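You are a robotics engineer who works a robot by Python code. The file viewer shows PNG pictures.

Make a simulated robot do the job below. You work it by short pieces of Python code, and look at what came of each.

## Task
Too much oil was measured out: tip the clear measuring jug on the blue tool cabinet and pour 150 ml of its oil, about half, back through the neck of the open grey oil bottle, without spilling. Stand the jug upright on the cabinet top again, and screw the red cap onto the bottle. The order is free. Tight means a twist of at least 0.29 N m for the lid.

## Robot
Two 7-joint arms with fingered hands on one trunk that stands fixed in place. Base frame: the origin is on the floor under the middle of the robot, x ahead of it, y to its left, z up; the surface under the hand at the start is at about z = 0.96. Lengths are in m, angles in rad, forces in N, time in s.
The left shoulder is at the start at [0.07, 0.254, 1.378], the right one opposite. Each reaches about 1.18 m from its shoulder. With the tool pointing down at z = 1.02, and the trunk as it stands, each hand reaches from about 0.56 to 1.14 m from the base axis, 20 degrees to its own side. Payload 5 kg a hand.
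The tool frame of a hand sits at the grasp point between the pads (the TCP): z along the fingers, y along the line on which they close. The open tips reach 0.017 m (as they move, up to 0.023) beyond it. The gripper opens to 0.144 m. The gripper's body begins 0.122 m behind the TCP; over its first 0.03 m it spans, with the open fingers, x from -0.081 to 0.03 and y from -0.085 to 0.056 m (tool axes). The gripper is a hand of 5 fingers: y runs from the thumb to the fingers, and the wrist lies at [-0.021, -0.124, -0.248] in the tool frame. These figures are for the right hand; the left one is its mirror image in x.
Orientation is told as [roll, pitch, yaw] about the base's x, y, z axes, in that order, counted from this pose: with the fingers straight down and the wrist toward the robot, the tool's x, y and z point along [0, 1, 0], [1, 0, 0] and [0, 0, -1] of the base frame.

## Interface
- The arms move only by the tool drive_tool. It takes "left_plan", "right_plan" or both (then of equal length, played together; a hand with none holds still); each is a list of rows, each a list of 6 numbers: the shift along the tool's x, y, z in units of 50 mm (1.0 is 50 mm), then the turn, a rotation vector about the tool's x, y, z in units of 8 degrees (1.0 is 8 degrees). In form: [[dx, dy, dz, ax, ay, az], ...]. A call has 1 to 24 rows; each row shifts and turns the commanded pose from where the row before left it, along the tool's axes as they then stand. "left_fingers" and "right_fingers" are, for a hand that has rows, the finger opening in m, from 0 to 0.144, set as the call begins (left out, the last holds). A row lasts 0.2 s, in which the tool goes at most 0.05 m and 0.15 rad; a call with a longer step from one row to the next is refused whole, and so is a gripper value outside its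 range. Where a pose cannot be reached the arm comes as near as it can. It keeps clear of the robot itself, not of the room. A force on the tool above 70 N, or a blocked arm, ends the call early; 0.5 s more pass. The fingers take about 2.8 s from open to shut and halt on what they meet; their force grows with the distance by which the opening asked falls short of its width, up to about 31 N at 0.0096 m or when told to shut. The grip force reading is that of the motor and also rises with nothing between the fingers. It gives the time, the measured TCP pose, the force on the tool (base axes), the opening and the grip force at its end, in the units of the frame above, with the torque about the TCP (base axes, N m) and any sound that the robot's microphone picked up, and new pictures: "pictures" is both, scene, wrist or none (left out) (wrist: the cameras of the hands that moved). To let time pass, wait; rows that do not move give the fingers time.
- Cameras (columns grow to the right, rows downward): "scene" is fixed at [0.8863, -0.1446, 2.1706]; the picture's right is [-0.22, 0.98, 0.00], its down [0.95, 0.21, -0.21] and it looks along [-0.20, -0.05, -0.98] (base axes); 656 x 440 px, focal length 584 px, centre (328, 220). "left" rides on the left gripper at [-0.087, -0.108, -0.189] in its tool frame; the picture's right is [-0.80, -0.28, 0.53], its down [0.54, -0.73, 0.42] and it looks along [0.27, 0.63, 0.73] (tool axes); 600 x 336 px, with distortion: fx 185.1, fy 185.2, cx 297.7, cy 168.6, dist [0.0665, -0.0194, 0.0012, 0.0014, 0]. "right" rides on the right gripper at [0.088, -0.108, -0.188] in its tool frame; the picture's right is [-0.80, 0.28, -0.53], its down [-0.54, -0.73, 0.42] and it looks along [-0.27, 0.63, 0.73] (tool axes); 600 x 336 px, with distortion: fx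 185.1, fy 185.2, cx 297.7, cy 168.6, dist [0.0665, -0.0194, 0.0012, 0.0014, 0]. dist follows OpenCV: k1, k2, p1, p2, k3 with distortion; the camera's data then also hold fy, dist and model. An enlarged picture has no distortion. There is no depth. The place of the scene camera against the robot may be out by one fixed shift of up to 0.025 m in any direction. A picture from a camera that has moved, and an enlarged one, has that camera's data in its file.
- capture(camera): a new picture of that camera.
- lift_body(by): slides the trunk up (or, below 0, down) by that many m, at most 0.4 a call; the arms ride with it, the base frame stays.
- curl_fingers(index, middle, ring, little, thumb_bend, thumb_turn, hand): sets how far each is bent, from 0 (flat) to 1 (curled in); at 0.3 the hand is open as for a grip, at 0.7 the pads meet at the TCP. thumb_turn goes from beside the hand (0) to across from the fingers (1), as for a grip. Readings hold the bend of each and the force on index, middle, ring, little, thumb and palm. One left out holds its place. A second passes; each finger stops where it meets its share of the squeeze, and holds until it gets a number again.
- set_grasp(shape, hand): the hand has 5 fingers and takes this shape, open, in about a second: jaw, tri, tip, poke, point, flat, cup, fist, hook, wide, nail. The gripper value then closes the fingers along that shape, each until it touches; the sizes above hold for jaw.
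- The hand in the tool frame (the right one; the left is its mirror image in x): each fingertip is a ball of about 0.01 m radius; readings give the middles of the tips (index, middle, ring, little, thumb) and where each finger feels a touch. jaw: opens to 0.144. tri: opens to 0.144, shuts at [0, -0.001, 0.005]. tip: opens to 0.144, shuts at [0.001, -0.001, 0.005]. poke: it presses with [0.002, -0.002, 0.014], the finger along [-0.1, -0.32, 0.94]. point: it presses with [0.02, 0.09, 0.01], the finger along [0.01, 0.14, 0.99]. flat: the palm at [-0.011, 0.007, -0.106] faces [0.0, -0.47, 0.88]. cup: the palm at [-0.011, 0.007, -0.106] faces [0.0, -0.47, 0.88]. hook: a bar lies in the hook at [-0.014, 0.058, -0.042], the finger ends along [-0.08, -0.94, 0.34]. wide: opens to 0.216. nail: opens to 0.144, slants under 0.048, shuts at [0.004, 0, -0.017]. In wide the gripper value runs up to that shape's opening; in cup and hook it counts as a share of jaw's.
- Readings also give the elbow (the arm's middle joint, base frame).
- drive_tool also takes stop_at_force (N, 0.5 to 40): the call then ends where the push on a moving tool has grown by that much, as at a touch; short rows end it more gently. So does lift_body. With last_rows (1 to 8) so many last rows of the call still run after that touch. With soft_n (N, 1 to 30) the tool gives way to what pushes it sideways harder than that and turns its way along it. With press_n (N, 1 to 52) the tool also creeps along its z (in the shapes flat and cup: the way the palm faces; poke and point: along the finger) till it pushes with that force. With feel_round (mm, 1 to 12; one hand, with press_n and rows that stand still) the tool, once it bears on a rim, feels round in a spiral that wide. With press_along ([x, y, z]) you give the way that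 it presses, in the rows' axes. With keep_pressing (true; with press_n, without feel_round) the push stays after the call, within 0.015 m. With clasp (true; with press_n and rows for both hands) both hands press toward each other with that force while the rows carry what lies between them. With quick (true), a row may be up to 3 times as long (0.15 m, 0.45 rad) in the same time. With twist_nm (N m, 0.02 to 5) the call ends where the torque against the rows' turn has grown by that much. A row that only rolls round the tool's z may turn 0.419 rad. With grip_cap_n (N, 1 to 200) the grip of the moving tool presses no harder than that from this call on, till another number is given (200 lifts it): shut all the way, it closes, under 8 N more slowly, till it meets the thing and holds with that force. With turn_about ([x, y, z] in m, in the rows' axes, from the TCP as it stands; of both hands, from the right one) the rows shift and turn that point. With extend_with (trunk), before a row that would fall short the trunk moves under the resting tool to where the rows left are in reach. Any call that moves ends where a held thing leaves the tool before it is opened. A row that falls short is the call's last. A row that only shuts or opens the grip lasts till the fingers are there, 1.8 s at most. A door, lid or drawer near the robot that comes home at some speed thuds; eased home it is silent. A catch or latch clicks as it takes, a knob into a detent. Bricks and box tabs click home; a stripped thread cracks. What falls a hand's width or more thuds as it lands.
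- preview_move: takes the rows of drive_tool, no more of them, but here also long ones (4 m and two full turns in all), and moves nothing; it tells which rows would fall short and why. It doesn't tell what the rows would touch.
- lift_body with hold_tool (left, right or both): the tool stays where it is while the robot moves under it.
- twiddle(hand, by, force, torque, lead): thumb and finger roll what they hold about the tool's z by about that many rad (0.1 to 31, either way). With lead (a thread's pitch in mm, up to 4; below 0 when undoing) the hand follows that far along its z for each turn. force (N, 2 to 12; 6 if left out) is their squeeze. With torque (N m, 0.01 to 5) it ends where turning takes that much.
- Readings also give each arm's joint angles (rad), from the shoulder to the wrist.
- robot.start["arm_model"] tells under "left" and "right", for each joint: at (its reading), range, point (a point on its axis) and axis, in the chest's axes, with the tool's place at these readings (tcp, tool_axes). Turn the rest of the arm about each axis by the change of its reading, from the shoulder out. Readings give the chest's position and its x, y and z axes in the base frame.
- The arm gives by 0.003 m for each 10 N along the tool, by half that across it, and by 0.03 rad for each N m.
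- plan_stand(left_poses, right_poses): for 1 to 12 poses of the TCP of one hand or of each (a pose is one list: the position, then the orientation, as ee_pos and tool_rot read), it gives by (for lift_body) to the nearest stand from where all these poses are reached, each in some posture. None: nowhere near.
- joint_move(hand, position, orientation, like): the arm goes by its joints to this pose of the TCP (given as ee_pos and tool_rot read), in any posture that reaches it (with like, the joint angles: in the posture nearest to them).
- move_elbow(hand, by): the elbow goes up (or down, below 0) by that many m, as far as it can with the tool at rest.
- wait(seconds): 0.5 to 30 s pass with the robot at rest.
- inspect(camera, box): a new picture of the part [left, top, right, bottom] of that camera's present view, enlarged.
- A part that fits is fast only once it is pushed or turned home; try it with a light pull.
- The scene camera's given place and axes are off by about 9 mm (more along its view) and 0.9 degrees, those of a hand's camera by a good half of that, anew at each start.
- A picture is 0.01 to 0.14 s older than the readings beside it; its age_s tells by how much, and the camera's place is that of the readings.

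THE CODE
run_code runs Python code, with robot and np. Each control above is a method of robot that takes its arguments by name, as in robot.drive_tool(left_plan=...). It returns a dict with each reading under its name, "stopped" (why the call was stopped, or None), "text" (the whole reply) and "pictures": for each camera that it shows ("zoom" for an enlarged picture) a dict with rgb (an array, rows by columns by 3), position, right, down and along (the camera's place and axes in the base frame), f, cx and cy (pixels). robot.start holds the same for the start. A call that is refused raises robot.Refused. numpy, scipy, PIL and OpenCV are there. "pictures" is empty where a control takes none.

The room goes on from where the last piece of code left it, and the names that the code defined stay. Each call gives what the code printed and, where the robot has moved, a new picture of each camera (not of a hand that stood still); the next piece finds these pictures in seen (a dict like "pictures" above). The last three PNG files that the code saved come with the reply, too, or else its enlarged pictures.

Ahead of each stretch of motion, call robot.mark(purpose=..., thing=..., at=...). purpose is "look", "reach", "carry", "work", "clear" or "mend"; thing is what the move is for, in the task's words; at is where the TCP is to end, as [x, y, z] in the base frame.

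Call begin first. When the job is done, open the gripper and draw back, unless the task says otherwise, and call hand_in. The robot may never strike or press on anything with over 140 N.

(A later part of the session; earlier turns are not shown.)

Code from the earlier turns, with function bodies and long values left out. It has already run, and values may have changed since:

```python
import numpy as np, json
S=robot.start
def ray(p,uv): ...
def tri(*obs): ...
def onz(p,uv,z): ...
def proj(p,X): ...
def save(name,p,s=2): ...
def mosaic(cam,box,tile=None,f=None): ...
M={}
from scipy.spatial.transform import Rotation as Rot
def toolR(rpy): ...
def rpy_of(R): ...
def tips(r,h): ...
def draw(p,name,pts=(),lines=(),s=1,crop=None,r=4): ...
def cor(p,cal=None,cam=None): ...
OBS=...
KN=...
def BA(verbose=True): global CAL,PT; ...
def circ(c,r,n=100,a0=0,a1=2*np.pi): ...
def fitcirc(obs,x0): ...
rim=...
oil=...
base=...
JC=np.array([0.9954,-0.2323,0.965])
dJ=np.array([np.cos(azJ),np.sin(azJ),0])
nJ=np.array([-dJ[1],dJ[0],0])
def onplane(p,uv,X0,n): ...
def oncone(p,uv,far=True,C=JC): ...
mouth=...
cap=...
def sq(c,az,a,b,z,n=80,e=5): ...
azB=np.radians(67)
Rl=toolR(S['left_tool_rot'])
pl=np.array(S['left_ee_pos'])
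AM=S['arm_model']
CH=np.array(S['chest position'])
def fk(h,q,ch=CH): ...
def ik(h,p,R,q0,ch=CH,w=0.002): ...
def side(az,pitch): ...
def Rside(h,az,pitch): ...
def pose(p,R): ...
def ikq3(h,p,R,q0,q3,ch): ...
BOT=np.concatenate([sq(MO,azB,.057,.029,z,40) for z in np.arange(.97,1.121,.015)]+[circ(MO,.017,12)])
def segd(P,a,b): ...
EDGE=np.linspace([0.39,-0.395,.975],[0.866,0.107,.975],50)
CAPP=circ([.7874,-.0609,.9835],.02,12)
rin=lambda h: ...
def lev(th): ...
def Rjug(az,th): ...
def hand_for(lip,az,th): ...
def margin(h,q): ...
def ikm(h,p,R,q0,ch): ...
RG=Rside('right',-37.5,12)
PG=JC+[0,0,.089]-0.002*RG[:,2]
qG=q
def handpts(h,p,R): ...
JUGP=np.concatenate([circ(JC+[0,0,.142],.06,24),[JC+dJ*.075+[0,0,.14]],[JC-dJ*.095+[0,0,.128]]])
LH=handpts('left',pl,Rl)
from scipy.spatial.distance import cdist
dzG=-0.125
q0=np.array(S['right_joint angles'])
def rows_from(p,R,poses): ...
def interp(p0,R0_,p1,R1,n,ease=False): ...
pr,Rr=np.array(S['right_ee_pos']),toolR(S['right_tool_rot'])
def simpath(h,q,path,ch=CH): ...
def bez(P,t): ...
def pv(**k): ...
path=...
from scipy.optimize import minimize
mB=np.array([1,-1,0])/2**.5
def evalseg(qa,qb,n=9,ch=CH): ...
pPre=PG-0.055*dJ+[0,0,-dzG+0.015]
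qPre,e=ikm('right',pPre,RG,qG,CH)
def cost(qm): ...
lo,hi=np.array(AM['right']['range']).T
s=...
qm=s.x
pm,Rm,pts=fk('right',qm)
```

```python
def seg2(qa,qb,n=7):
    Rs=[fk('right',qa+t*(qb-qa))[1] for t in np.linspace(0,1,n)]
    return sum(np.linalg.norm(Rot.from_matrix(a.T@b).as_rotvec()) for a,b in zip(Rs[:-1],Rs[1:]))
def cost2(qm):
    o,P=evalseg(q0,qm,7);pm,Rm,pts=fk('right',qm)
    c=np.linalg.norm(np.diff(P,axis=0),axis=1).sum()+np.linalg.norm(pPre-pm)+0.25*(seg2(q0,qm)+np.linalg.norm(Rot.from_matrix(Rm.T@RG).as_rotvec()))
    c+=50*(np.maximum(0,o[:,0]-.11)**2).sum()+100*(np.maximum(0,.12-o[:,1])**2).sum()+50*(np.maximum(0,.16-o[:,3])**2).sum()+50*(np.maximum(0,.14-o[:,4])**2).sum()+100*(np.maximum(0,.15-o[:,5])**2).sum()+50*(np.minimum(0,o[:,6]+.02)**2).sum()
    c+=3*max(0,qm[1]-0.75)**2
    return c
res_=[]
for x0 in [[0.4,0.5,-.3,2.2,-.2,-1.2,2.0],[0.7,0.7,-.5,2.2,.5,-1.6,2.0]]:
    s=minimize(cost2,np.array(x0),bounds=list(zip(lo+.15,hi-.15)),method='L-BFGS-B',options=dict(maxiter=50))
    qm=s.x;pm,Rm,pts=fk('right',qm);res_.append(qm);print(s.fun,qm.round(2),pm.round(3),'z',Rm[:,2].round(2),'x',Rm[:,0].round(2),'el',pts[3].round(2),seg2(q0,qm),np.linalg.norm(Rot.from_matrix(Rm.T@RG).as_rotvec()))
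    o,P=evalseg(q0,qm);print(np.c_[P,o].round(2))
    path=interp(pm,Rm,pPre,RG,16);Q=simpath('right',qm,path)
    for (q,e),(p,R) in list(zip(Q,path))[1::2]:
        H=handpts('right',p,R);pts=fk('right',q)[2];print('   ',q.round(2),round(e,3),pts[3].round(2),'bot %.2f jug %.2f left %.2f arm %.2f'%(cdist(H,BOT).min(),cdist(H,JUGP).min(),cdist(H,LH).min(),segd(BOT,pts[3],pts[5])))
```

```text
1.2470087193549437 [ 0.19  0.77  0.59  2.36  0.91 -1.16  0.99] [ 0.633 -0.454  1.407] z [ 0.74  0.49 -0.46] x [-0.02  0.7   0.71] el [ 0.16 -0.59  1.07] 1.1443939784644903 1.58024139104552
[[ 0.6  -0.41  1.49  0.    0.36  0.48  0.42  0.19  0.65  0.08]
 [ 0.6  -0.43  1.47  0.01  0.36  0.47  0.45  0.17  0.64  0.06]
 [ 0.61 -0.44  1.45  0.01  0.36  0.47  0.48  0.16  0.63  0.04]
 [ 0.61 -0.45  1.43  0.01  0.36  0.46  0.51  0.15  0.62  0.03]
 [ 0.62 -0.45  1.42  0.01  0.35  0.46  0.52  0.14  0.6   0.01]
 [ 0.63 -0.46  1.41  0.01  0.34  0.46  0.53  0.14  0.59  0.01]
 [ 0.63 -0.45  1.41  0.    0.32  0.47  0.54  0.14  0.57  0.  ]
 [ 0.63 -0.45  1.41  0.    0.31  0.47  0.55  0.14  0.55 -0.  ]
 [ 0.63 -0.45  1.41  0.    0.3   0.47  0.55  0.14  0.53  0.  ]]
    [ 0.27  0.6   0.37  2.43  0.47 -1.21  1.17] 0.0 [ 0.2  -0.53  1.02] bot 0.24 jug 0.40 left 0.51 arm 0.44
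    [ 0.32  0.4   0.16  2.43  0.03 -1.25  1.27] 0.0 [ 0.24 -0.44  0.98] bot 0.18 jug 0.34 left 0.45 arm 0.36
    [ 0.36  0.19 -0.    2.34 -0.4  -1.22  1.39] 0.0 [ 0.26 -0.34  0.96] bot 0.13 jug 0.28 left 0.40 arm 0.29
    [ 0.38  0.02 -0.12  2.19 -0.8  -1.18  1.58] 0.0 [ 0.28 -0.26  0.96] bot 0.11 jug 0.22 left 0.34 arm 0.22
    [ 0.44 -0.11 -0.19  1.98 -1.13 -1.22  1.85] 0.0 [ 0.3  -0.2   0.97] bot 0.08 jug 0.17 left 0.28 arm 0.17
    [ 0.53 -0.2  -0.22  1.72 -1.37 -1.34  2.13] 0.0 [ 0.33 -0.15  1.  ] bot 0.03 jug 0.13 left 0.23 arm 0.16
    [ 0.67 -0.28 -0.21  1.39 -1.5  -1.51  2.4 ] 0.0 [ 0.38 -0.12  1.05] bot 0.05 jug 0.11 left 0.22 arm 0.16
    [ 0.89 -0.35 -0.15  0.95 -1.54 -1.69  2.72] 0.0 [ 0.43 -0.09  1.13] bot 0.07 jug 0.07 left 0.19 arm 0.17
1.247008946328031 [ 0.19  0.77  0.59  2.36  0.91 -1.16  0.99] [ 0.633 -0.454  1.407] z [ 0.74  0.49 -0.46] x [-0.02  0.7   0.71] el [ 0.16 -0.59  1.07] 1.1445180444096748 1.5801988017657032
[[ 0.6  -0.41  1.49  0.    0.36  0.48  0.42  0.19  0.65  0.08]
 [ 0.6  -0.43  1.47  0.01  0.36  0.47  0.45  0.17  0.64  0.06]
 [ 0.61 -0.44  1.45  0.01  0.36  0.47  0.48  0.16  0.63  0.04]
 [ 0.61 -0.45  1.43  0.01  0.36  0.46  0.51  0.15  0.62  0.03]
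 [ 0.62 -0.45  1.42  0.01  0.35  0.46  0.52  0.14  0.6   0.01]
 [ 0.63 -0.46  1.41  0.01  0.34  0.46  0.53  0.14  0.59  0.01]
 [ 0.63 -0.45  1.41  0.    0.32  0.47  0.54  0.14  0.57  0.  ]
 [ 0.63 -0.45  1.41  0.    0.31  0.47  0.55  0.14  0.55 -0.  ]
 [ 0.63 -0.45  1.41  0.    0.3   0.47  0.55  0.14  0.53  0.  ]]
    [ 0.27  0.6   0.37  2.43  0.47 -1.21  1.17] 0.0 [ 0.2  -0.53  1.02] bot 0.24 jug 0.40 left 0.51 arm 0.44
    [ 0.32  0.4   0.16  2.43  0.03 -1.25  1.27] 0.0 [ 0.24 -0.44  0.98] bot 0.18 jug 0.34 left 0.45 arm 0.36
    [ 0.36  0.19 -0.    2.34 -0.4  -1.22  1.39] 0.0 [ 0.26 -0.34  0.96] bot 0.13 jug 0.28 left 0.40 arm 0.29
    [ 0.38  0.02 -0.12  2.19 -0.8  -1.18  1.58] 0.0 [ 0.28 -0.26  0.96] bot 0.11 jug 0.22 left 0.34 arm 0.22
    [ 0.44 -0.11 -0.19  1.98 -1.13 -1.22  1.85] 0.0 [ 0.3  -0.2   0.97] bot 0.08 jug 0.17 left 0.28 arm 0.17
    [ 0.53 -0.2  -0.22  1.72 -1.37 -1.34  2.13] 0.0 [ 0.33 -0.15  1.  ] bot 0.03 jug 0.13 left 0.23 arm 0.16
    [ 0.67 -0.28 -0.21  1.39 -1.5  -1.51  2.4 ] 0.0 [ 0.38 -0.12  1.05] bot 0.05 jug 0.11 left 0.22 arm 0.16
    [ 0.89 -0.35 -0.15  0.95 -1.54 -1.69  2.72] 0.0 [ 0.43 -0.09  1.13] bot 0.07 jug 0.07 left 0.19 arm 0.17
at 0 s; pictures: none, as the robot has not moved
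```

```python
Rv=fk('right',res_[0])[1]
for pvia,fr in [((0.70,-0.38,1.40),0.0),((0.72,-0.36,1.40),0.15),((0.74,-0.33,1.39),0.15),((0.76,-0.33,1.39),0.3)]:
  Rm=Rv@Rot.from_rotvec(fr*Rot.from_matrix(Rv.T@RG).as_rotvec()).as_matrix()
  for q3 in [0.1,0.35,0.6]:
    qm,e=ikq3('right',np.array(pvia),Rm,res_[0],q3,CH);o,P=evalseg(q0,qm,13)
    print(pvia,fr,qm.round(2),round(e,4),'el',fk('right',qm)[2][3].round(2),'dev %.2f bot %.2f wall %.2f sink %.2f turn %.2f'%(o[:,0].max(),o[:,1].min(),o[:,4].min(),o[:,6].min(),seg2(q0,qm)))
```

```text
(0.7, -0.38, 1.4) 0.0 [ 0.16  1.38  0.1   2.34  0.47 -0.78  1.85] 0.0031 el [ 0.12 -0.71  1.3 ] dev 0.09 bot 0.23 wall 0.10 sink -0.01 turn 1.21
(0.7, -0.38, 1.4) 0.0 [ 0.48  0.46  0.35  2.34  0.63 -1.35  0.87] 0.0 el [ 0.29 -0.47  1.03] dev 0.11 bot 0.23 wall 0.11 sink -0.03 turn 1.14
(0.7, -0.38, 1.4) 0.0 [-0.43  1.54  0.6   2.34  0.36 -0.7   2.08] 0.0 el [ 0.1  -0.72  1.37] dev 0.04 bot 0.23 wall 0.11 sink -0.01 turn 1.20
(0.72, -0.36, 1.4) 0.15 [ 0.45  0.58  0.1   2.4   0.24 -1.3   1.3 ] 0.0 el [ 0.27 -0.51  1.04] dev 0.14 bot 0.20 wall 0.09 sink -0.06 turn 1.32
(0.72, -0.36, 1.4) 0.15 [ 0.58  0.02  0.35  2.4   0.18 -1.43  0.69] 0.0 el [ 0.36 -0.27  1.01] dev 0.14 bot 0.21 wall 0.09 sink -0.04 turn 1.36
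(0.72, -0.36, 1.4) 0.15 [-0.57  1.8   0.6   2.4   0.09 -1.07  2.6 ] 0.0 el [ 0.16 -0.7   1.47] dev 0.08 bot 0.20 wall 0.10 sink -0.02 turn 1.50
(0.74, -0.33, 1.39) 0.15 [ 0.5   0.34  0.1   2.37  0.13 -1.33  1.11] 0.0 el [ 0.31 -0.41  1.01] dev 0.17 bot 0.17 wall 0.08 sink -0.07 turn 1.32
(0.74, -0.33, 1.39) 0.15 [ 0.61 -0.15  0.35  2.37  0.08 -1.38  0.56] 0.0 el [ 0.36 -0.19  1.01] dev 0.16 bot 0.18 wall 0.08 sink -0.04 turn 1.38
(0.74, -0.33, 1.39) 0.15 [-0.63  1.95  0.6   2.37  0.05 -1.14  2.75] 0.0 el [ 0.21 -0.68  1.51] dev 0.09 bot 0.18 wall 0.10 sink -0.02 turn 1.57
(0.76, -0.33, 1.39) 0.3 [ 0.53  0.    0.1   2.34 -0.26 -1.28  1.02] 0.0 el [ 0.34 -0.26  0.99] dev 0.19 bot 0.16 wall 0.05 sink -0.08 turn 1.51
(0.76, -0.33, 1.39) 0.3 [ 0.62 -0.4   0.35  2.34 -0.23 -1.17  0.55] 0.0032 el [ 0.35 -0.08  1.04] dev 0.17 bot 0.18 wall 0.05 sink -0.04 turn 1.61
(0.76, -0.33, 1.39) 0.3 [-0.69  2.17  0.6   2.35  0.14 -1.45  3.  ] 0.0041 el [ 0.27 -0.63  1.57] dev 0.10 bot 0.18 wall 0.10 sink -0.02 turn 1.86
at 0 s; pictures: none, as the robot has not moved
```

```python
pvia=np.array([0.67,-0.40,1.42])
best=None
for q3 in np.arange(0.3,0.7,0.03):
    qm,e=ikq3('right',pvia,Rv,res_[0],q3,CH)
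    if e<1e-4 and (best is None or abs(qm[1]-.72)<abs(best[1]-.72)): best=qm
qm=best;o,P=evalseg(q0,qm,13);print(qm.round(2),fk('right',qm)[2][3].round(2),o.min(0).round(2),o[:,0].max())
assert o[:,4].min()>0.1 and abs(qm[1]-.72)<.3
def st(r,h='right'):
    global LAST;LAST=r
    print(h,'t',r['clock'],'stop',r['stopped'],'p',r[h+'_ee_pos'],'rot',r[h+'_tool_rot'],'F',r[h+'_ft_force'],'T',r[h+'_ft_torque'],'w',r[h+'_gripper_width'],'g',r[h+'_grip_force'],'\n   q',r[h+'_joint angles'],'el',r[h+'_elbow'],'chest',r.get('chest position'))
def cur(h,r=None): r=r or LAST;return np.array(r[h+'_ee_pos']),toolR(r[h+'_tool_rot'])
robot.mark(purpose='reach',thing='measuring jug',at=[float(x) for x in PG])
r=robot.joint_move(hand='right',position=[float(x) for x in pvia],orientation=[float(x) for x in rpy_of(Rv)],like=[float(x) for x in qm]);st(r)
print(r['text'])
```

```text
[ 0.34  0.79  0.36  2.37  0.75 -1.19  1.13] [ 0.21 -0.59  1.09] [ 0.    0.26  0.43  0.42  0.13  0.48 -0.02] 0.07279891965677548
right t 4.7 stop None p [0.6692, -0.4003, 1.4206] rot [0.997, -0.549, -0.657] F [0.6, -0.6, -0.4] T [-0.02, -0.03, -0.02] w 0.1438 g 0.0 
   q [0.857, 1.749, -0.693, 2.386, 0.337, -0.62, 2.241] el [0.0439, -0.7165, 1.436] chest [0.0058, -0.0028, 1.3766]
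clock: 4.7
left_ee_pos: [0.8334, 0.1149, 1.4711]
left_tool_rot: [0.002, 0.001, 0.002]
left_ft_force: [-0.3, -0.9, 0.2]
left_ft_torque: [0.01, -0.04, -0.01]
left_gripper_width: 0.1438
left_grip_force: 0.0
left_shape: jaw
left_bend: [0.3, 0.3, 0.3, 0.3, 0.3, 0.97]
left_finger forces: [0.0, 0.0, 0.0, 0.1, 0.0, 0.1]
left_fingertips: [[-0.0096, 0.0809, 0.0049], [0.0157, 0.0822, 0.0062], [0.0401, 0.0822, 0.0], [0.0618, 0.0796, -0.0265], [-0.0003, -0.0832, 0.0029]]
left_joint angles: [1.529, 0.253, -0.623, 1.421, 0.698, -2.023, 0.618]
left_elbow: [0.5307, 0.3511, 1.3856]
right_ee_pos: [0.6692, -0.4003, 1.4206]
right_tool_rot: [0.997, -0.549, -0.657]
right_ft_force: [0.6, -0.6, -0.4]
right_ft_torque: [-0.02, -0.03, -0.02]
right_gripper_width: 0.1438
right_grip_force: 0.0
right_shape: jaw
right_bend: [0.3, 0.3, 0.3, 0.3, 0.3, 0.97]
right_finger forces: [0.0, 0.1, 0.0, 0.0, 0.0, 0.0]
right_fingertips: [[0.0089, 0.0809, 0.0054], [-0.0159, 0.0825, 0.0061], [-0.0396, 0.0824, 0.0002], [-0.0606, 0.0802, -0.027], [0.0, -0.0836, 0.0032]]
right_joint angles: [0.857, 1.749, -0.693, 2.386, 0.337, -0.62, 2.241]
right_elbow: [0.0439, -0.7165, 1.436]
trunk travel left (down, up): [-0.475, 0.465]
chest position: [0.0058, -0.0028, 1.3766]
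chest axes: [[1.0, 0.0, -0.0048], [0.0, 1.0, 0.0019], [0.0048, -0.0019, 1.0]]
at 5 s; pictures: scene, right
```

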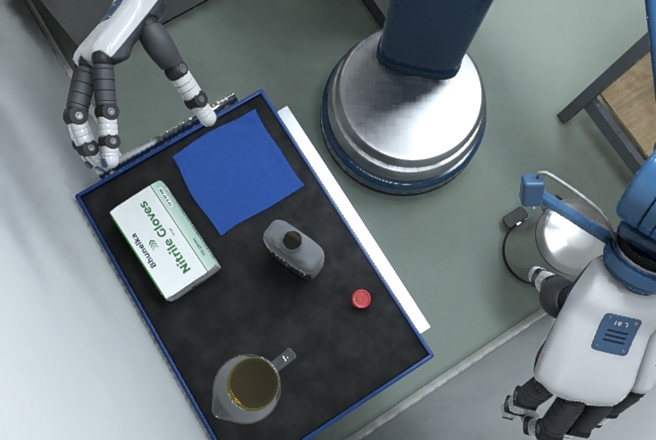

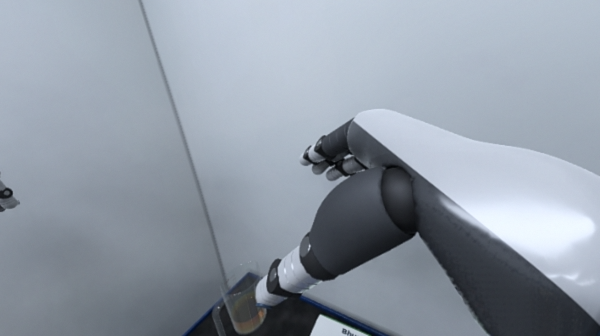

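```python
p1,R1=cur('right');q1=np.array(LAST['right_joint angles'])
def leg2(p1,R1,n=18):
    w=Rot.from_matrix(R1.T@RG).as_rotvec();ts=np.arange(1,n+1)/n;ts=0.6*ts+0.4*(1-np.cos(np.pi*ts))/2
    return [(bez([p1,(0.80,-0.30,1.40),(0.93,-0.20,1.33),pPre],t),R1@Rot.from_rotvec(t*w).as_matrix()) for t in ts]
path=leg2(p1,R1);print(pv(right_plan=rows_from(p1,R1,path)))
for qs_ in [q1,qm]:
    Q=simpath('right',qs_,path)
    for (q,e),(p,R) in list(zip(Q,path))[1::2]:
        H=handpts('right',p,R);pts=fk('right',q)[2];print('   ',q.round(2),round(e,3),pts[3].round(2),'bot %.2f jug %.2f left %.2f arm %.2f'%(cdist(H,BOT).min(),cdist(H,JUGP).min(),cdist(H,LH).min(),segd(BOT,pts[3],pts[5])))
    print()
M['r1']=mosaic('right',[170,250,390,336]);M['s1']=mosaic('scene',[50,0,240,190])
draw(cor(M['r1']),'a.png',lines=[circ(c[:3],c[3]) for c in (rim,oil,base)]);draw(cor(M['s1']),'b.png',pts=tips(LAST,'right'))
```

```text
every row is in reach
    [ 0.87  1.53 -0.68  2.39  0.28 -0.9   2.2 ] 0.0 [ 0.12 -0.72  1.37] bot 0.23 jug 0.40 left 0.46 arm 0.44
    [ 0.92  1.26 -0.72  2.37  0.14 -1.22  2.18] 0.0 [ 0.22 -0.69  1.3 ] bot 0.20 jug 0.35 left 0.40 arm 0.38
    [ 0.96  0.98 -0.81  2.29 -0.09 -1.5   2.19] 0.0 [ 0.32 -0.63  1.24] bot 0.18 jug 0.30 left 0.33 arm 0.31
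    [ 1.    0.74 -0.91  2.13 -0.32 -1.71  2.24] 0.0 [ 0.39 -0.55  1.2 ] bot 0.18 jug 0.26 left 0.28 arm 0.24
    [ 1.02  0.53 -0.98  1.91 -0.5  -1.85  2.34] 0.0 [ 0.44 -0.46  1.18] bot 0.12 jug 0.22 left 0.22 arm 0.18
    [ 1.04  0.35 -1.    1.65 -0.61 -1.95  2.47] 0.0 [ 0.47 -0.39  1.17] bot 0.09 jug 0.18 left 0.19 arm 0.14
    [ 1.04  0.19 -0.97  1.39 -0.7  -2.01  2.6 ] 0.0 [ 0.48 -0.31  1.16] bot 0.08 jug 0.14 left 0.19 arm 0.12
    [ 1.02  0.04 -0.86  1.15 -0.81 -2.01  2.72] 0.0 [ 0.48 -0.24  1.15] bot 0.08 jug 0.10 left 0.18 arm 0.13
    [ 1.03 -0.07 -0.78  0.95 -0.85 -2.01  2.85] 0.0 [ 0.48 -0.2   1.16] bot 0.07 jug 0.07 left 0.19 arm 0.13

    [ 0.43  0.69  0.2   2.39  0.47 -1.26  1.25] 0.0 [ 0.25 -0.56  1.07] bot 0.23 jug 0.40 left 0.46 arm 0.43
    [ 0.51  0.55  0.02  2.37  0.12 -1.33  1.35] 0.0 [ 0.3  -0.5   1.05] bot 0.20 jug 0.35 left 0.40 arm 0.36
    [ 0.56  0.37 -0.16  2.29 -0.27 -1.37  1.46] 0.0 [ 0.33 -0.42  1.02] bot 0.18 jug 0.30 left 0.33 arm 0.29
    [ 0.6   0.21 -0.3   2.13 -0.64 -1.38  1.64] 0.0 [ 0.36 -0.34  1.02] bot 0.18 jug 0.26 left 0.28 arm 0.23
    [ 0.65  0.07 -0.38  1.91 -0.95 -1.43  1.87] 0.0 [ 0.38 -0.27  1.02] bot 0.12 jug 0.22 left 0.22 arm 0.18
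    [ 0.71 -0.04 -0.42  1.65 -1.15 -1.53  2.12] 0.0 [ 0.4  -0.22  1.04] bot 0.09 jug 0.18 left 0.19 arm 0.16
    [ 0.77 -0.13 -0.42  1.39 -1.27 -1.63  2.35] 0.0 [ 0.42 -0.18  1.07] bot 0.08 jug 0.14 left 0.19 arm 0.16
    [ 0.85 -0.2  -0.39  1.15 -1.32 -1.73  2.56] 0.0 [ 0.43 -0.15  1.1 ] bot 0.08 jug 0.10 left 0.18 arm 0.15
    [ 0.91 -0.25 -0.35  0.95 -1.33 -1.8   2.74] 0.0 [ 0.45 -0.13  1.13] bot 0.07 jug 0.07 left 0.19 arm 0.16
at 5 s; pictures: scene, a.png, b.png
```

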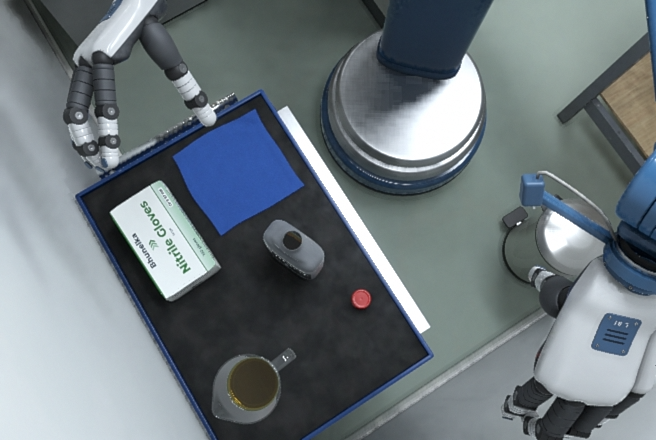

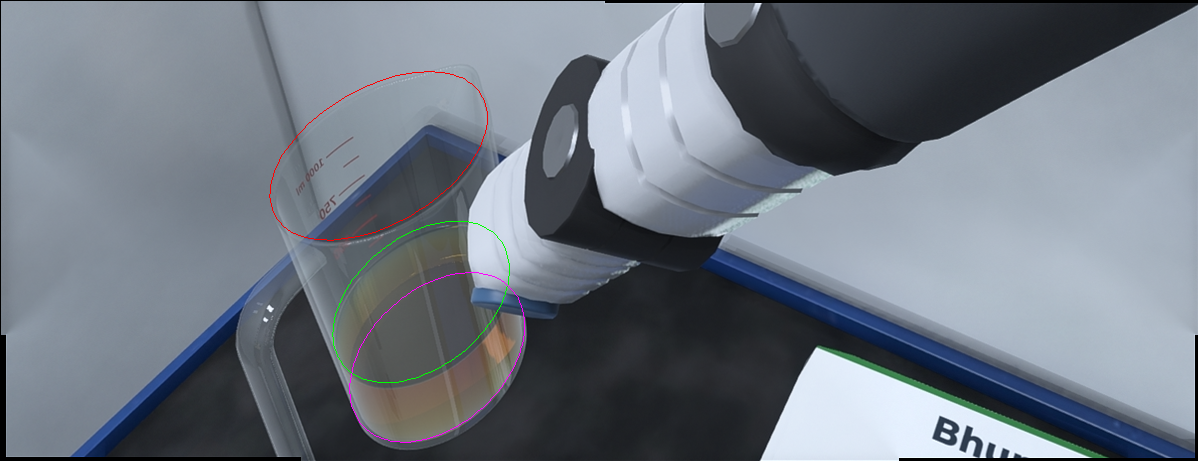

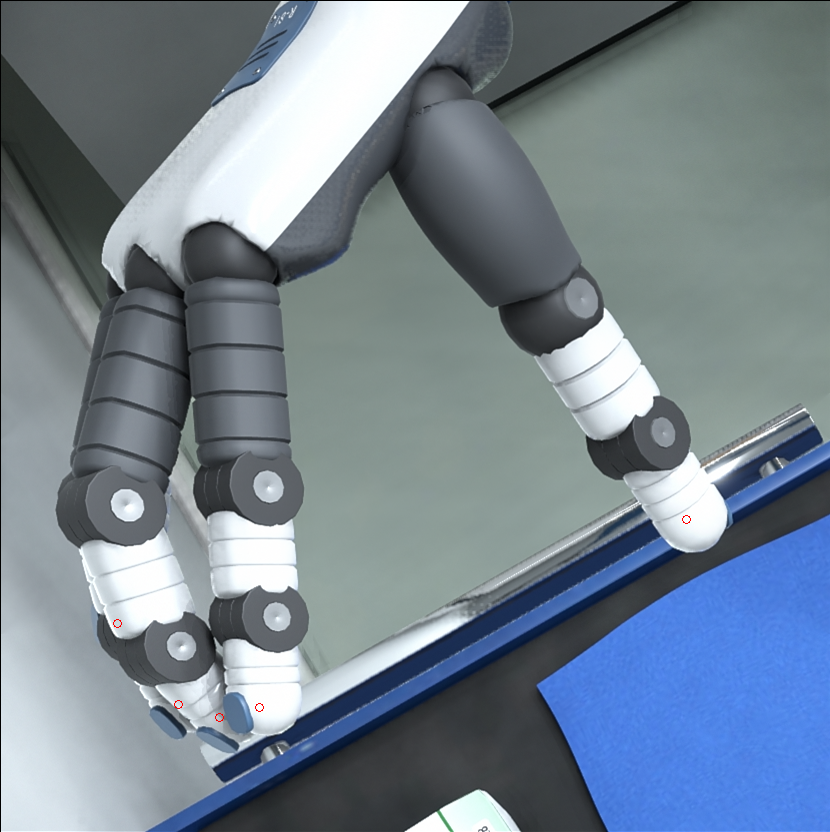

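```python
t1=tips(LAST,'right')
KN+=[('s1',t1[0],(262,698),4),('s1',t1[4],(690,513),4)]
OBS['b2']['r1']=(817,347);OBS['BL']['r1']=(429,134)
ps1=cor(M['s1'])
for uv,x in [((282,280),.015),((348,250),-.02),((362,205),0),((390,170),0),((420,225),.008),((495,303),.003),((520,340),0),((288,370),.009),((290,450),.009)]:
    X=onplane(ps1,uv,p1+R1[:,0]*x,R1[:,0]);print(uv,(R1.T@(X-p1)).round(3))
r=robot.drive_tool(right_plan=rows_from(p1,R1,path));st(r)
```

```text
(282, 280) [ 0.015  0.025 -0.103]
(348, 250) [-0.02  -0.018 -0.108]
(362, 205) [-0.    -0.017 -0.118]
(390, 170) [ 0.    -0.03  -0.125]
(420, 225) [ 0.008 -0.028 -0.107]
(495, 303) [ 0.003 -0.045 -0.079]
(520, 340) [-0.    -0.05  -0.067]
(288, 370) [ 0.009  0.031 -0.079]
(290, 450) [ 0.009  0.041 -0.058]
right t 9.4 stop None p [0.953, -0.1949, 1.1942] rot [1.369, 0.001, -2.225] F [0.3, -1.1, -0.6] T [0.01, -0.06, 0.01] w 0.1439 g 0.0 
   q [1.023, -0.056, -0.787, 0.99, -0.86, -2.025, 2.84] el [0.4829, -0.2026, 1.1548] chest [0.0107, 0.0022, 1.3758]
at 9 s; pictures: scene, right
```

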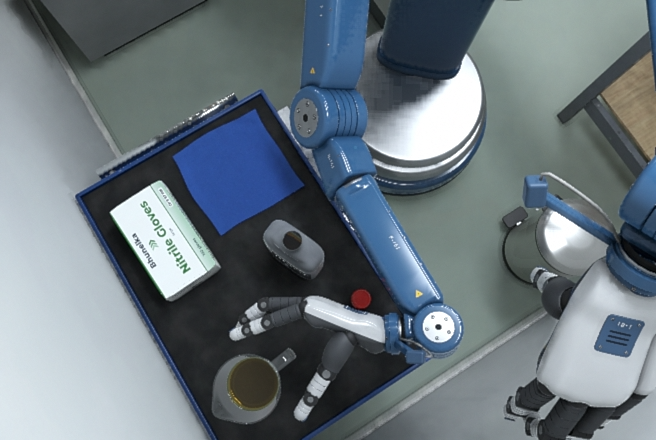

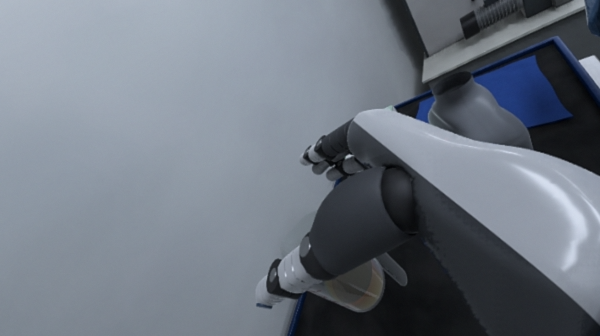

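```python
r2=LAST;p2,R2=cur('right')
M['s2']=mosaic('scene',[195,270,400,440])
M['r2']=mosaic('right',[400,20,600,160])
M['r2j']=mosaic('right',[270,200,420,325])
draw(cor(M['s2']),'a.png',pts=tips(LAST,'right'));draw(cor(M['r2']),'b.png',lines=[circ(mouth[:3],mouth[3]),sq(mouth,azB,.057,.029,1.11)],pts=[PT[k] for k in ['clA','clB','clC','clD','wR']]);draw(cor(M['r2j']),'c.png',lines=[circ(c[:3],c[3]) for c in (rim,oil,base)])
```

```text
at 9 s; pictures: a.png, b.png, c.png
```

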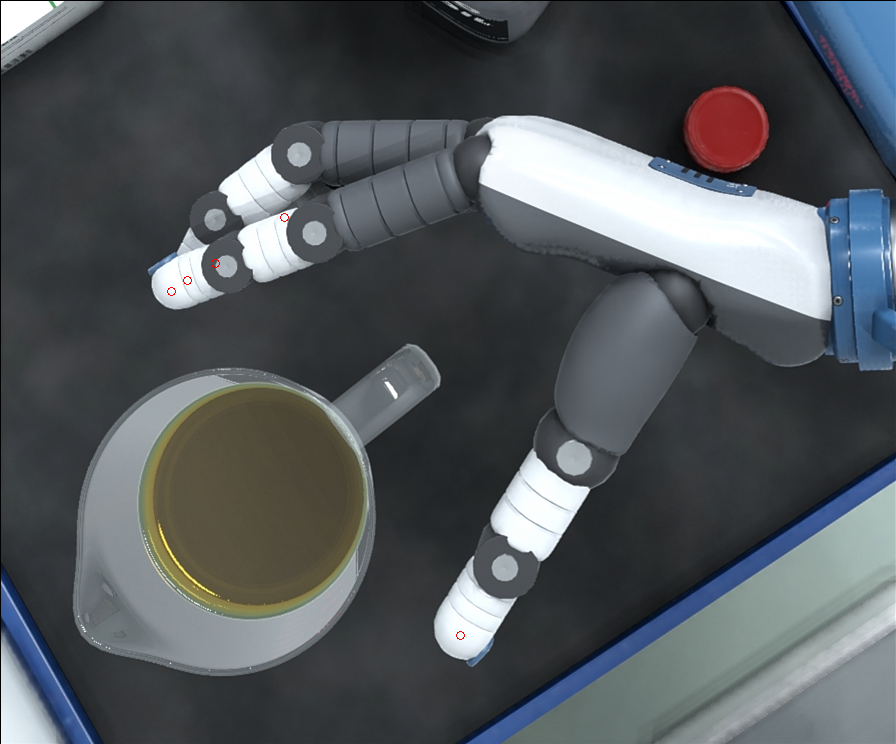

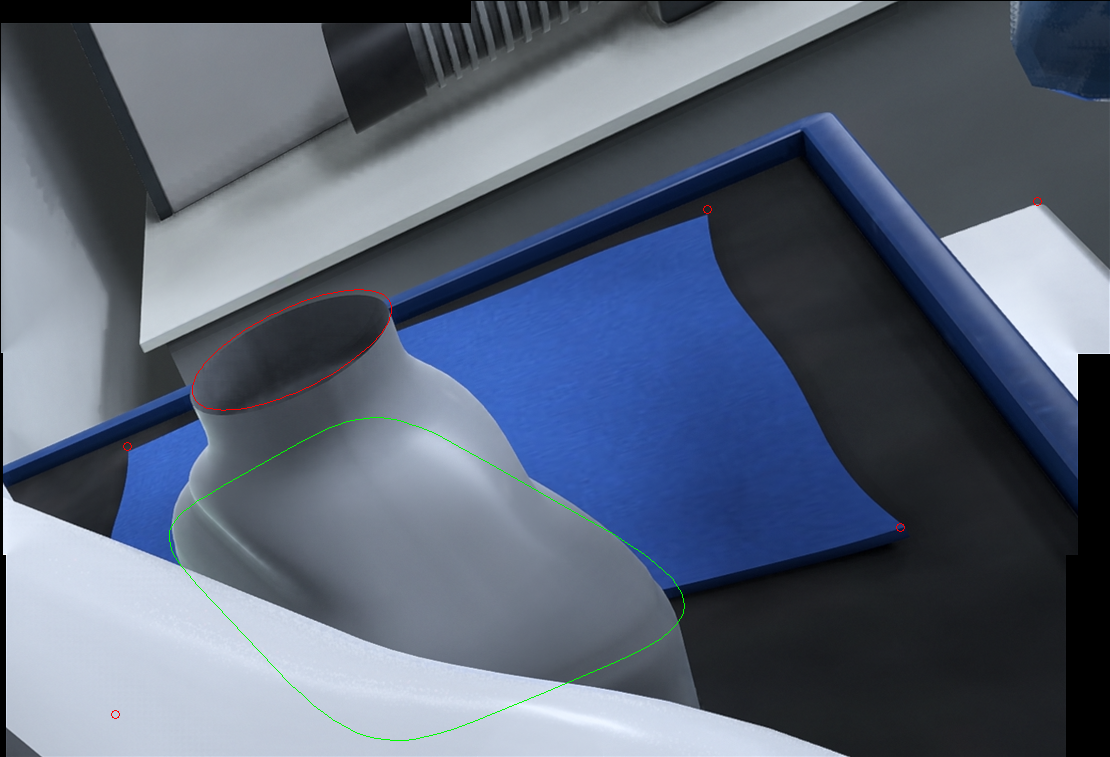

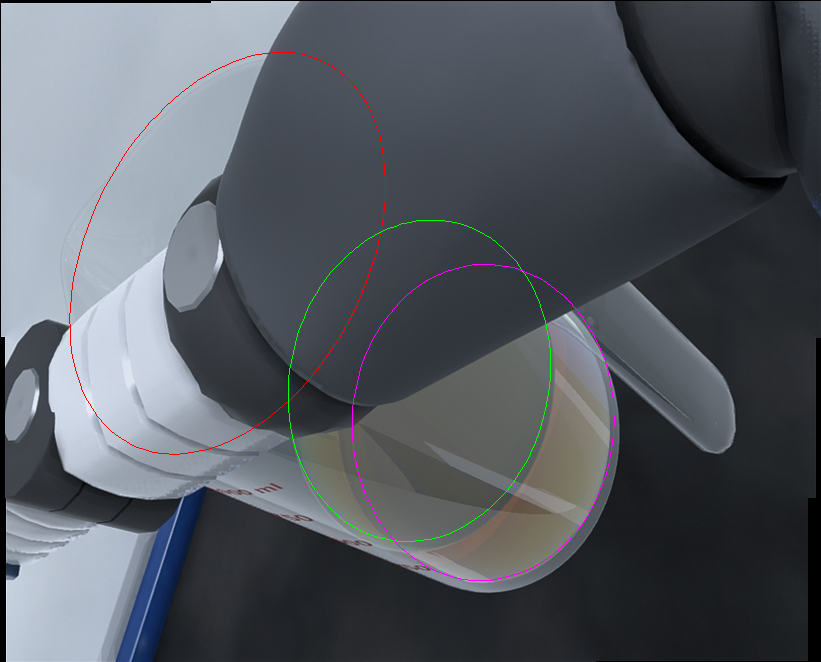

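```python
t2=tips(r2,'right')
KN+=[('s2',t2[0],(178,283),3),('s2',t2[4],(464,629),3)]
for k,uv in dict(clA=(707,215),clB=(905,531),clD=(128,452),wR=(1042,204),mouth=(291,354)).items(): OBS[k]['r2']=uv
KZ=[]
BA()
RIM=[('s_jug',[(600,192),(450,242),(335,390),(860,470),(760,683),(590,751)],2),
('l_jug',[(359,255),(400,333),(470,366),(540,375),(620,364),(700,331),(755,280),(776,222),(750,165),(385,200)],2),
('r_jug',[(470,190),(500,120),(600,90),(700,117),(490,265),(540,320),(610,365),(700,389)],2),('r1',[(272,203),(300,238),(345,243),(400,228),(330,112)],1)]
OIL=[('s_jug',[(430,430),(645,217),(850,430),(640,650)],2),('l_jug',[(540,276),(450,295),(640,300),(393,385),(692,378)],2),('r_jug',[(540,286),(640,318),(718,420),(435,370)],2),('r2j',[(400,551),(460,541),(520,490),(556,400)],1),('r1',[(385,388),(440,377)],1)]
BASE=[('l_jug',[(410,480),(460,510),(530,523),(600,511),(660,475)],2),('r_jug',[(412,440),(440,510),(500,557),(575,575),(640,560)],2),('r2j',[(490,592),(560,567),(605,505),(619,430),(605,360)],1),('r1',[(410,449),(470,429),(513,385)],1)]
rim=fitcirc(RIM,rim);oil=fitcirc(OIL,oil);base=fitcirc(BASE,base)
MOUTH=[('s0',[(860+u/2,630+v/2) for u,v in [(230,232),(313,148),(398,232),(314,317),(255,172),(373,291),(373,172),(255,291)]],1),
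 ('r0',[(230+u/3,260+v/3) for u,v in [(668,335),(793,240),(927,345),(805,437),(705,405),(700,273),(885,272),(893,408)]],1),
 ('l_bot',[(852,190),(975,122),(1186,240),(1070,313),(900,262),(1120,160)],2),('r2',[(191,397),(391,308),(225,414),(300,395),(360,296),(280,318)],1)]
mouth=fitcirc(MOUTH,mouth)
CAPO=[('s0',[(860+u/2,630+v/2) for u,v in [(833,743),(918,661),(999,742),(917,824)]],1),('r0',[(230+u/3,260+v/3) for u,v in [(58,140),(180,57),(310,145),(185,224)]],1)]
cap=fitcirc(CAPO,cap)
ps2=cor(M['s2'])
for uv,x in [((483,210),.015),((520,249),-.005),((570,256),-.01),((615,274),0),((590,303),.003),((562,350),.003),((555,400),.003),((535,435),0),((400,232),.009),((440,220),.009)]:
    X=onplane(ps2,uv,p2+R2[:,0]*x,R2[:,0]);print(uv,(R2.T@(X-p2)).round(3))
for uv in [(362,416),(350,396),(408,345),(440,380),(92,637)]:
    X=onz(ps2,uv,1.075 if uv[0]>100 else 1.102)-np.r_[rim[:2],0];print('s',uv,round(X@dJ,4),round(X@nJ,4))
```

```text
scene [ 0.0118 -0.007  -0.0022 -0.0175  0.019  -0.0055] sd [0.0027 0.003  0.0017 0.0032 0.0028 0.0018]
left [ 0.0001  0.0096  0.0043 -0.0017 -0.0039  0.0032] sd [0.0015 0.0013 0.0018 0.0034 0.0038 0.0026]
right [-0.0012 -0.0007  0.0118 -0.0059  0.0082 -0.0015] sd [0.0009 0.001  0.0015 0.0019 0.0012 0.0019]
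FL [0.8691 0.0977 0.9668] [0.0014 0.0014 0.0033]
BL [ 1.1842 -0.2171  0.9667] [0.003  0.0014 0.0032]
clA [ 0.4383 -0.373   0.9651] [0.0017 0.0015 0.0017]
clB [ 0.5812 -0.229   0.9655] [0.0015 0.0012 0.0017]
clC [ 0.7266 -0.3734  0.9651] [0.0013 0.0013 0.0019]
clD [ 0.5837 -0.5178  0.9651] [0.0013 0.0017 0.0018]
wR [ 0.4015 -0.3118  0.9276] [0.0018 0.0014 0.0018]
wL [0.811  0.0976 0.9275] [0.0016 0.0014 0.0019]
cap [ 0.7898 -0.0603  0.9801] [0.0013 0.0011 0.003 ]
mouth [ 0.7319 -0.2108  1.1695] [0.001  0.0011 0.0013]
g1 [ 0.6664 -0.5267  1.0236] [0.0013 0.0018 0.0031]
g2 [ 0.8077 -0.37    1.0234] [0.0012 0.0013 0.003 ]
b1 [ 0.738  -0.5893  1.0219] [0.0018 0.0034 0.0071]
b2 [ 0.8774 -0.4349  1.0245] [0.0018 0.0018 0.003 ]
[('b2', 's0', (-3.2, -3.5)), ('tip', 'r0h', (1.2, 4.3)), ('tip', 'l0h', (-1.5, 3.7)), ('tip', 's0', (3.9, -9.2)), ('tip', 's0', (10.9, -7.2)), ('tip', 's0L', (7.7, 6.0)), ('tip', 's0L', (1.2, -6.4)), ('tip', 's0L', (-1.1, -6.7)), ('tip', 's1', (0.9, 3.6)), ('tip', 's2', (-3.8, 2.2))]
[ 0.9985 -0.2327  1.1042  0.059 ] 1.22
[ 0.9982 -0.2327  1.003   0.0504] 3.71
[ 0.9976 -0.2329  0.9619  0.0499] 2.45
[ 0.7322 -0.2109  1.1692  0.0169] 1.13
[ 0.79   -0.0609  0.9811  0.019 ] 0.53
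(483, 210) [ 0.015  0.028 -0.104]
(520, 249) [-0.005  0.009 -0.101]
(570, 256) [-0.01  -0.005 -0.113]
(615, 274) [-0.    -0.021 -0.124]
(590, 303) [ 0.003 -0.023 -0.111]
(562, 350) [ 0.003 -0.029 -0.092]
(555, 400) [ 0.003 -0.042 -0.078]
(535, 435) [-0.    -0.047 -0.063]
(400, 232) [ 0.009  0.042 -0.074]
(440, 220) [ 0.009  0.035 -0.088]
s (362, 416) -0.0657 0.0007
s (350, 396) -0.0667 -0.0089
s (408, 345) -0.0984 -0.0106
s (440, 380) -0.1003 0.0091
s (92, 637) 0.0689 0.0032
at 9 s; pictures: none, as the robot has not moved
```

```python
JC=np.array([0.9983,-0.2327,0.961]);azJ=np.radians(-39.2);dJ=np.array([np.cos(azJ),np.sin(azJ),0]);nJ=np.array([-dJ[1],dJ[0],0])
MO=mouth[:3].copy()
RG=Rside('right',-36,12);PG=JC+[0,0,.091]-0.003*RG[:,2]
dzG=-0.115
path=interp(p2,R2,PG-[0,0,dzG],RG,6);print(pv(right_plan=rows_from(p2,R2,path)))
q,e=simpath('right',np.array(r2['right_joint angles']),path)[-1];pts=fk('right',q,CH+[0,0,dzG])[2];print(q.round(2),e,pts[3].round(3),'bot %.3f edge %.3f cap %.3f'%tuple(segd(P,pts[3],pts[5]) for P in (BOT,EDGE,CAPP)))
robot.mark(purpose='reach',thing='measuring jug',at=[float(x) for x in PG])
r=robot.lift_body(by=dzG);st(r)
```

```text
every row is in reach
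[ 1.07 -0.07 -0.75  0.77 -0.82 -1.86  2.94] 4.5188586600261044e-07 [ 0.491 -0.196  1.06 ] bot 0.078 edge 0.095 cap 0.094
right t 11.3 stop None p [0.9522, -0.1952, 1.0797] rot [1.369, 0.001, -2.225] F [0.3, -0.4, 0.5] T [0.01, 0.0, -0.01] w 0.1439 g 0.1 
   q [1.026, -0.052, -0.794, 0.988, -0.852, -2.026, 2.843] el [0.4809, -0.2025, 1.0426] chest [0.0094, 0.0, 1.2619]
at 11 s; pictures: scene, right, left
```

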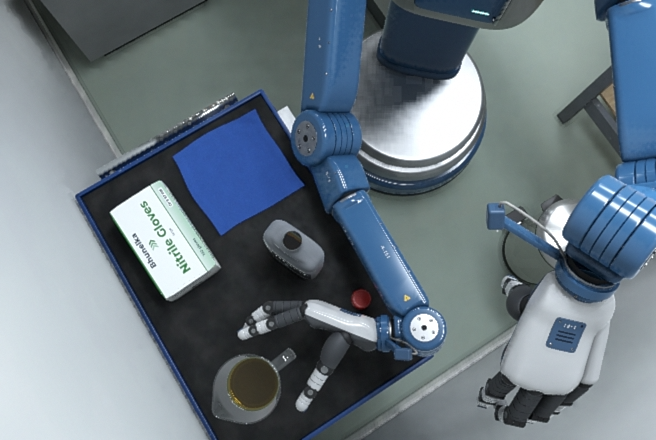

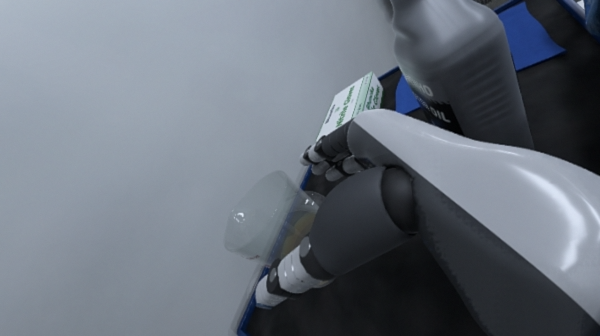

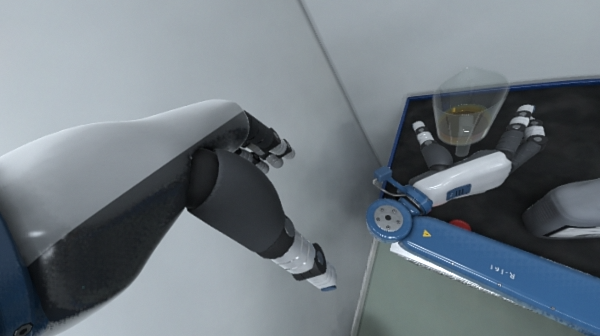

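```python
r3=LAST;p3,R3=cur('right')
M['r3']=mosaic('right',[210,160,340,275])
M['l3']=mosaic('left',[405,55,560,175])
M['s3']=mosaic('scene',[195,280,370,440])
L=[circ(c[:3],c[3]) for c in (rim,oil,base)]
TIP=JC+dJ*.0735+[0,0,.142]
draw(cor(M['r3']),'a.png',lines=L[:1],pts=[TIP],s=1.5);draw(cor(M['l3']),'b.png',lines=L,pts=[TIP]+list(tips(r3,'right')),s=1.3);draw(cor(M['s3']),'c.png',lines=L[:1],pts=[TIP]+list(tips(r3,'right')),s=1.3)
```

```text
at 11 s; pictures: a.png, b.png, c.png
```

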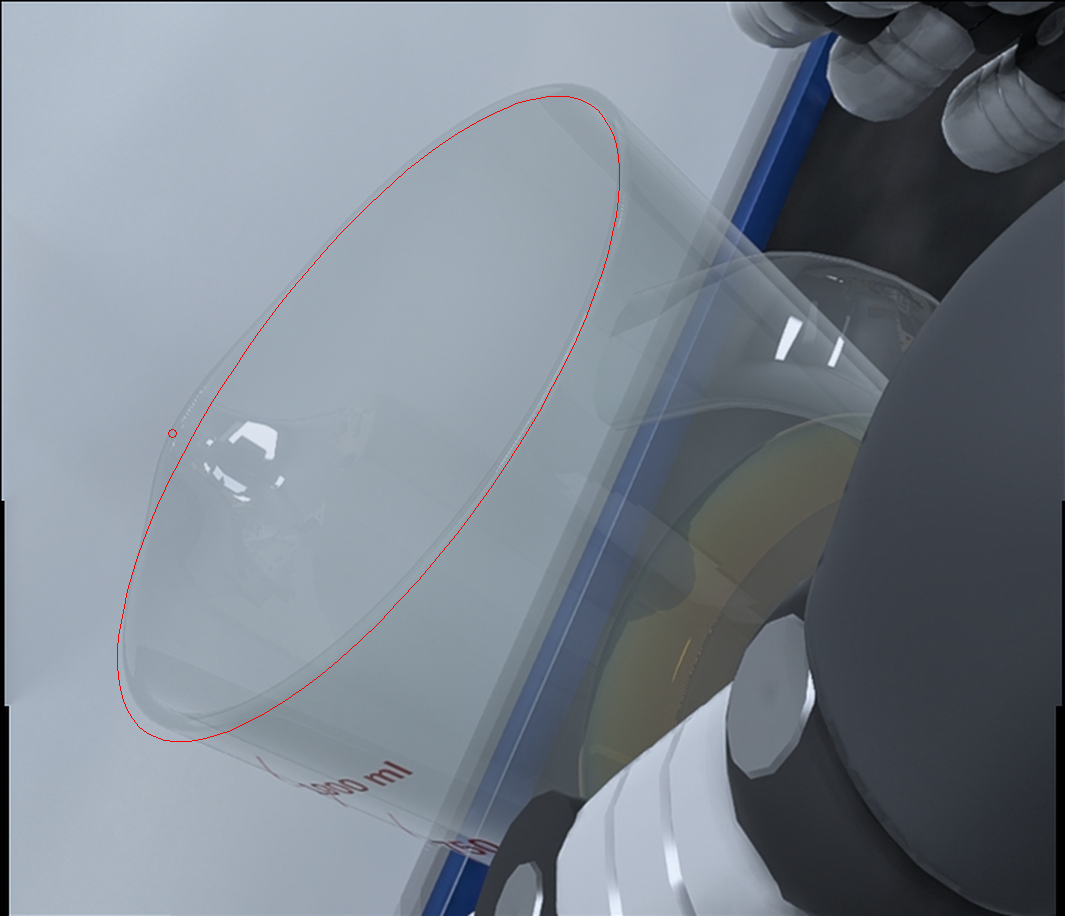

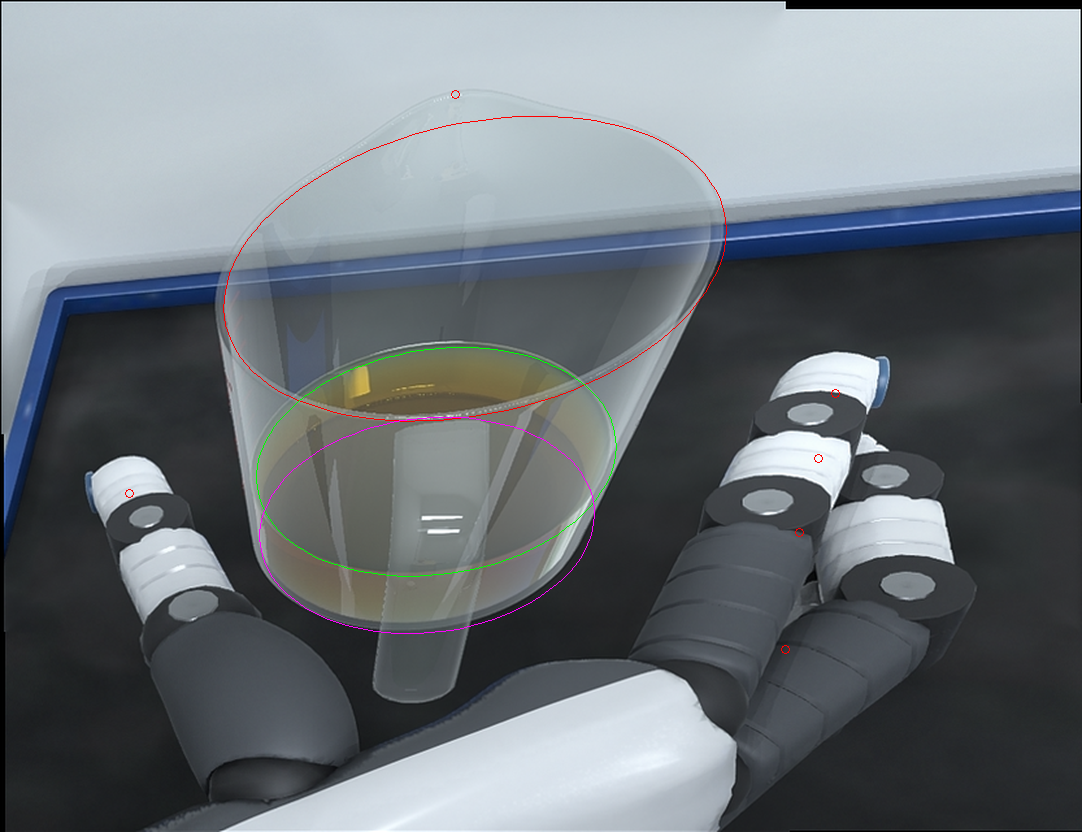

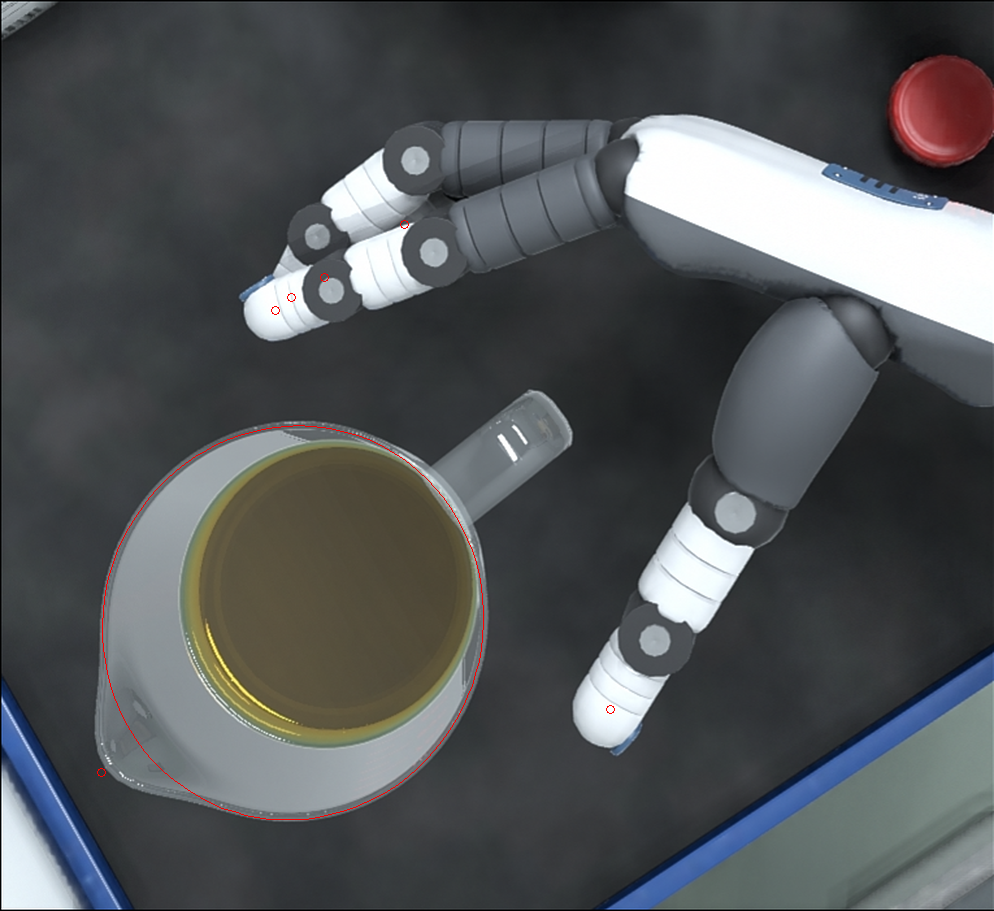

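```python
ts=[.2,.45,.68,.85,.95,1]
w=Rot.from_matrix(R3.T@RG).as_rotvec()
mid=PG-0.03*RG[:,2]*np.array([1,1,0])+[0,0,0.002]
path=[(bez([p3,mid,PG],t),R3@Rot.from_rotvec(min(1,t*1.3)*w).as_matrix()) for t in ts]
r=robot.drive_tool(right_plan=rows_from(p3,R3,path)+[[0]*6]*8,right_fingers=0.136);st(r);print(PG,r['right_finger forces']);print(r['text'][-600:])
r4=r
M['s4']=mosaic('scene',[195,300,350,440])
draw(cor(M['s4']),'c.png',lines=L[:1],pts=list(tips(r4,'right')),s=1.5)
```

```text
right t 14.3 stop None p [0.9957, -0.2297, 1.0524] rot [1.357, -0.005, -2.196] F [-0.3, -0.2, 0.1] T [0.02, 0.0, 0.0] w 0.1357 g 0.0 
   q [1.096, -0.017, -0.888, 0.824, -0.672, -1.92, 2.96] el [0.4959, -0.2171, 1.0679] chest [0.0099, 0.0, 1.2622]
[ 0.99592599 -0.23097518  1.05262374] [0.0, 0.0, 0.1, 0.0, 0.0, 0.0]
hape: jaw
right_bend: [0.32, 0.32, 0.32, 0.33, 0.33, 0.97]
right_finger forces: [0.0, 0.0, 0.1, 0.0, 0.0, 0.0]
right_fingertips: [[0.0089, 0.0779, 0.0058], [-0.016, 0.0791, 0.0046], [-0.0398, 0.0785, -0.0001], [-0.0607, 0.0772, -0.0246], [0.0002, -0.0797, 0.0042]]
right_joint angles: [1.096, -0.017, -0.888, 0.824, -0.672, -1.92, 2.96]
right_elbow: [0.4959, -0.2171, 1.0679]
right joints allow a turn about the tool's z of: [0.175, -6.283]
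trunk travel left (down, up): [-0.36, 0.58]
chest position: [0.0099, 0.0, 1.2622]
chest axes: [[1.0, 0.0, -0.0073], [0.0, 1.0, -0.0005], [0.0073, 0.0005, 1.0]]
at 14 s; pictures: scene, right, c.png
```

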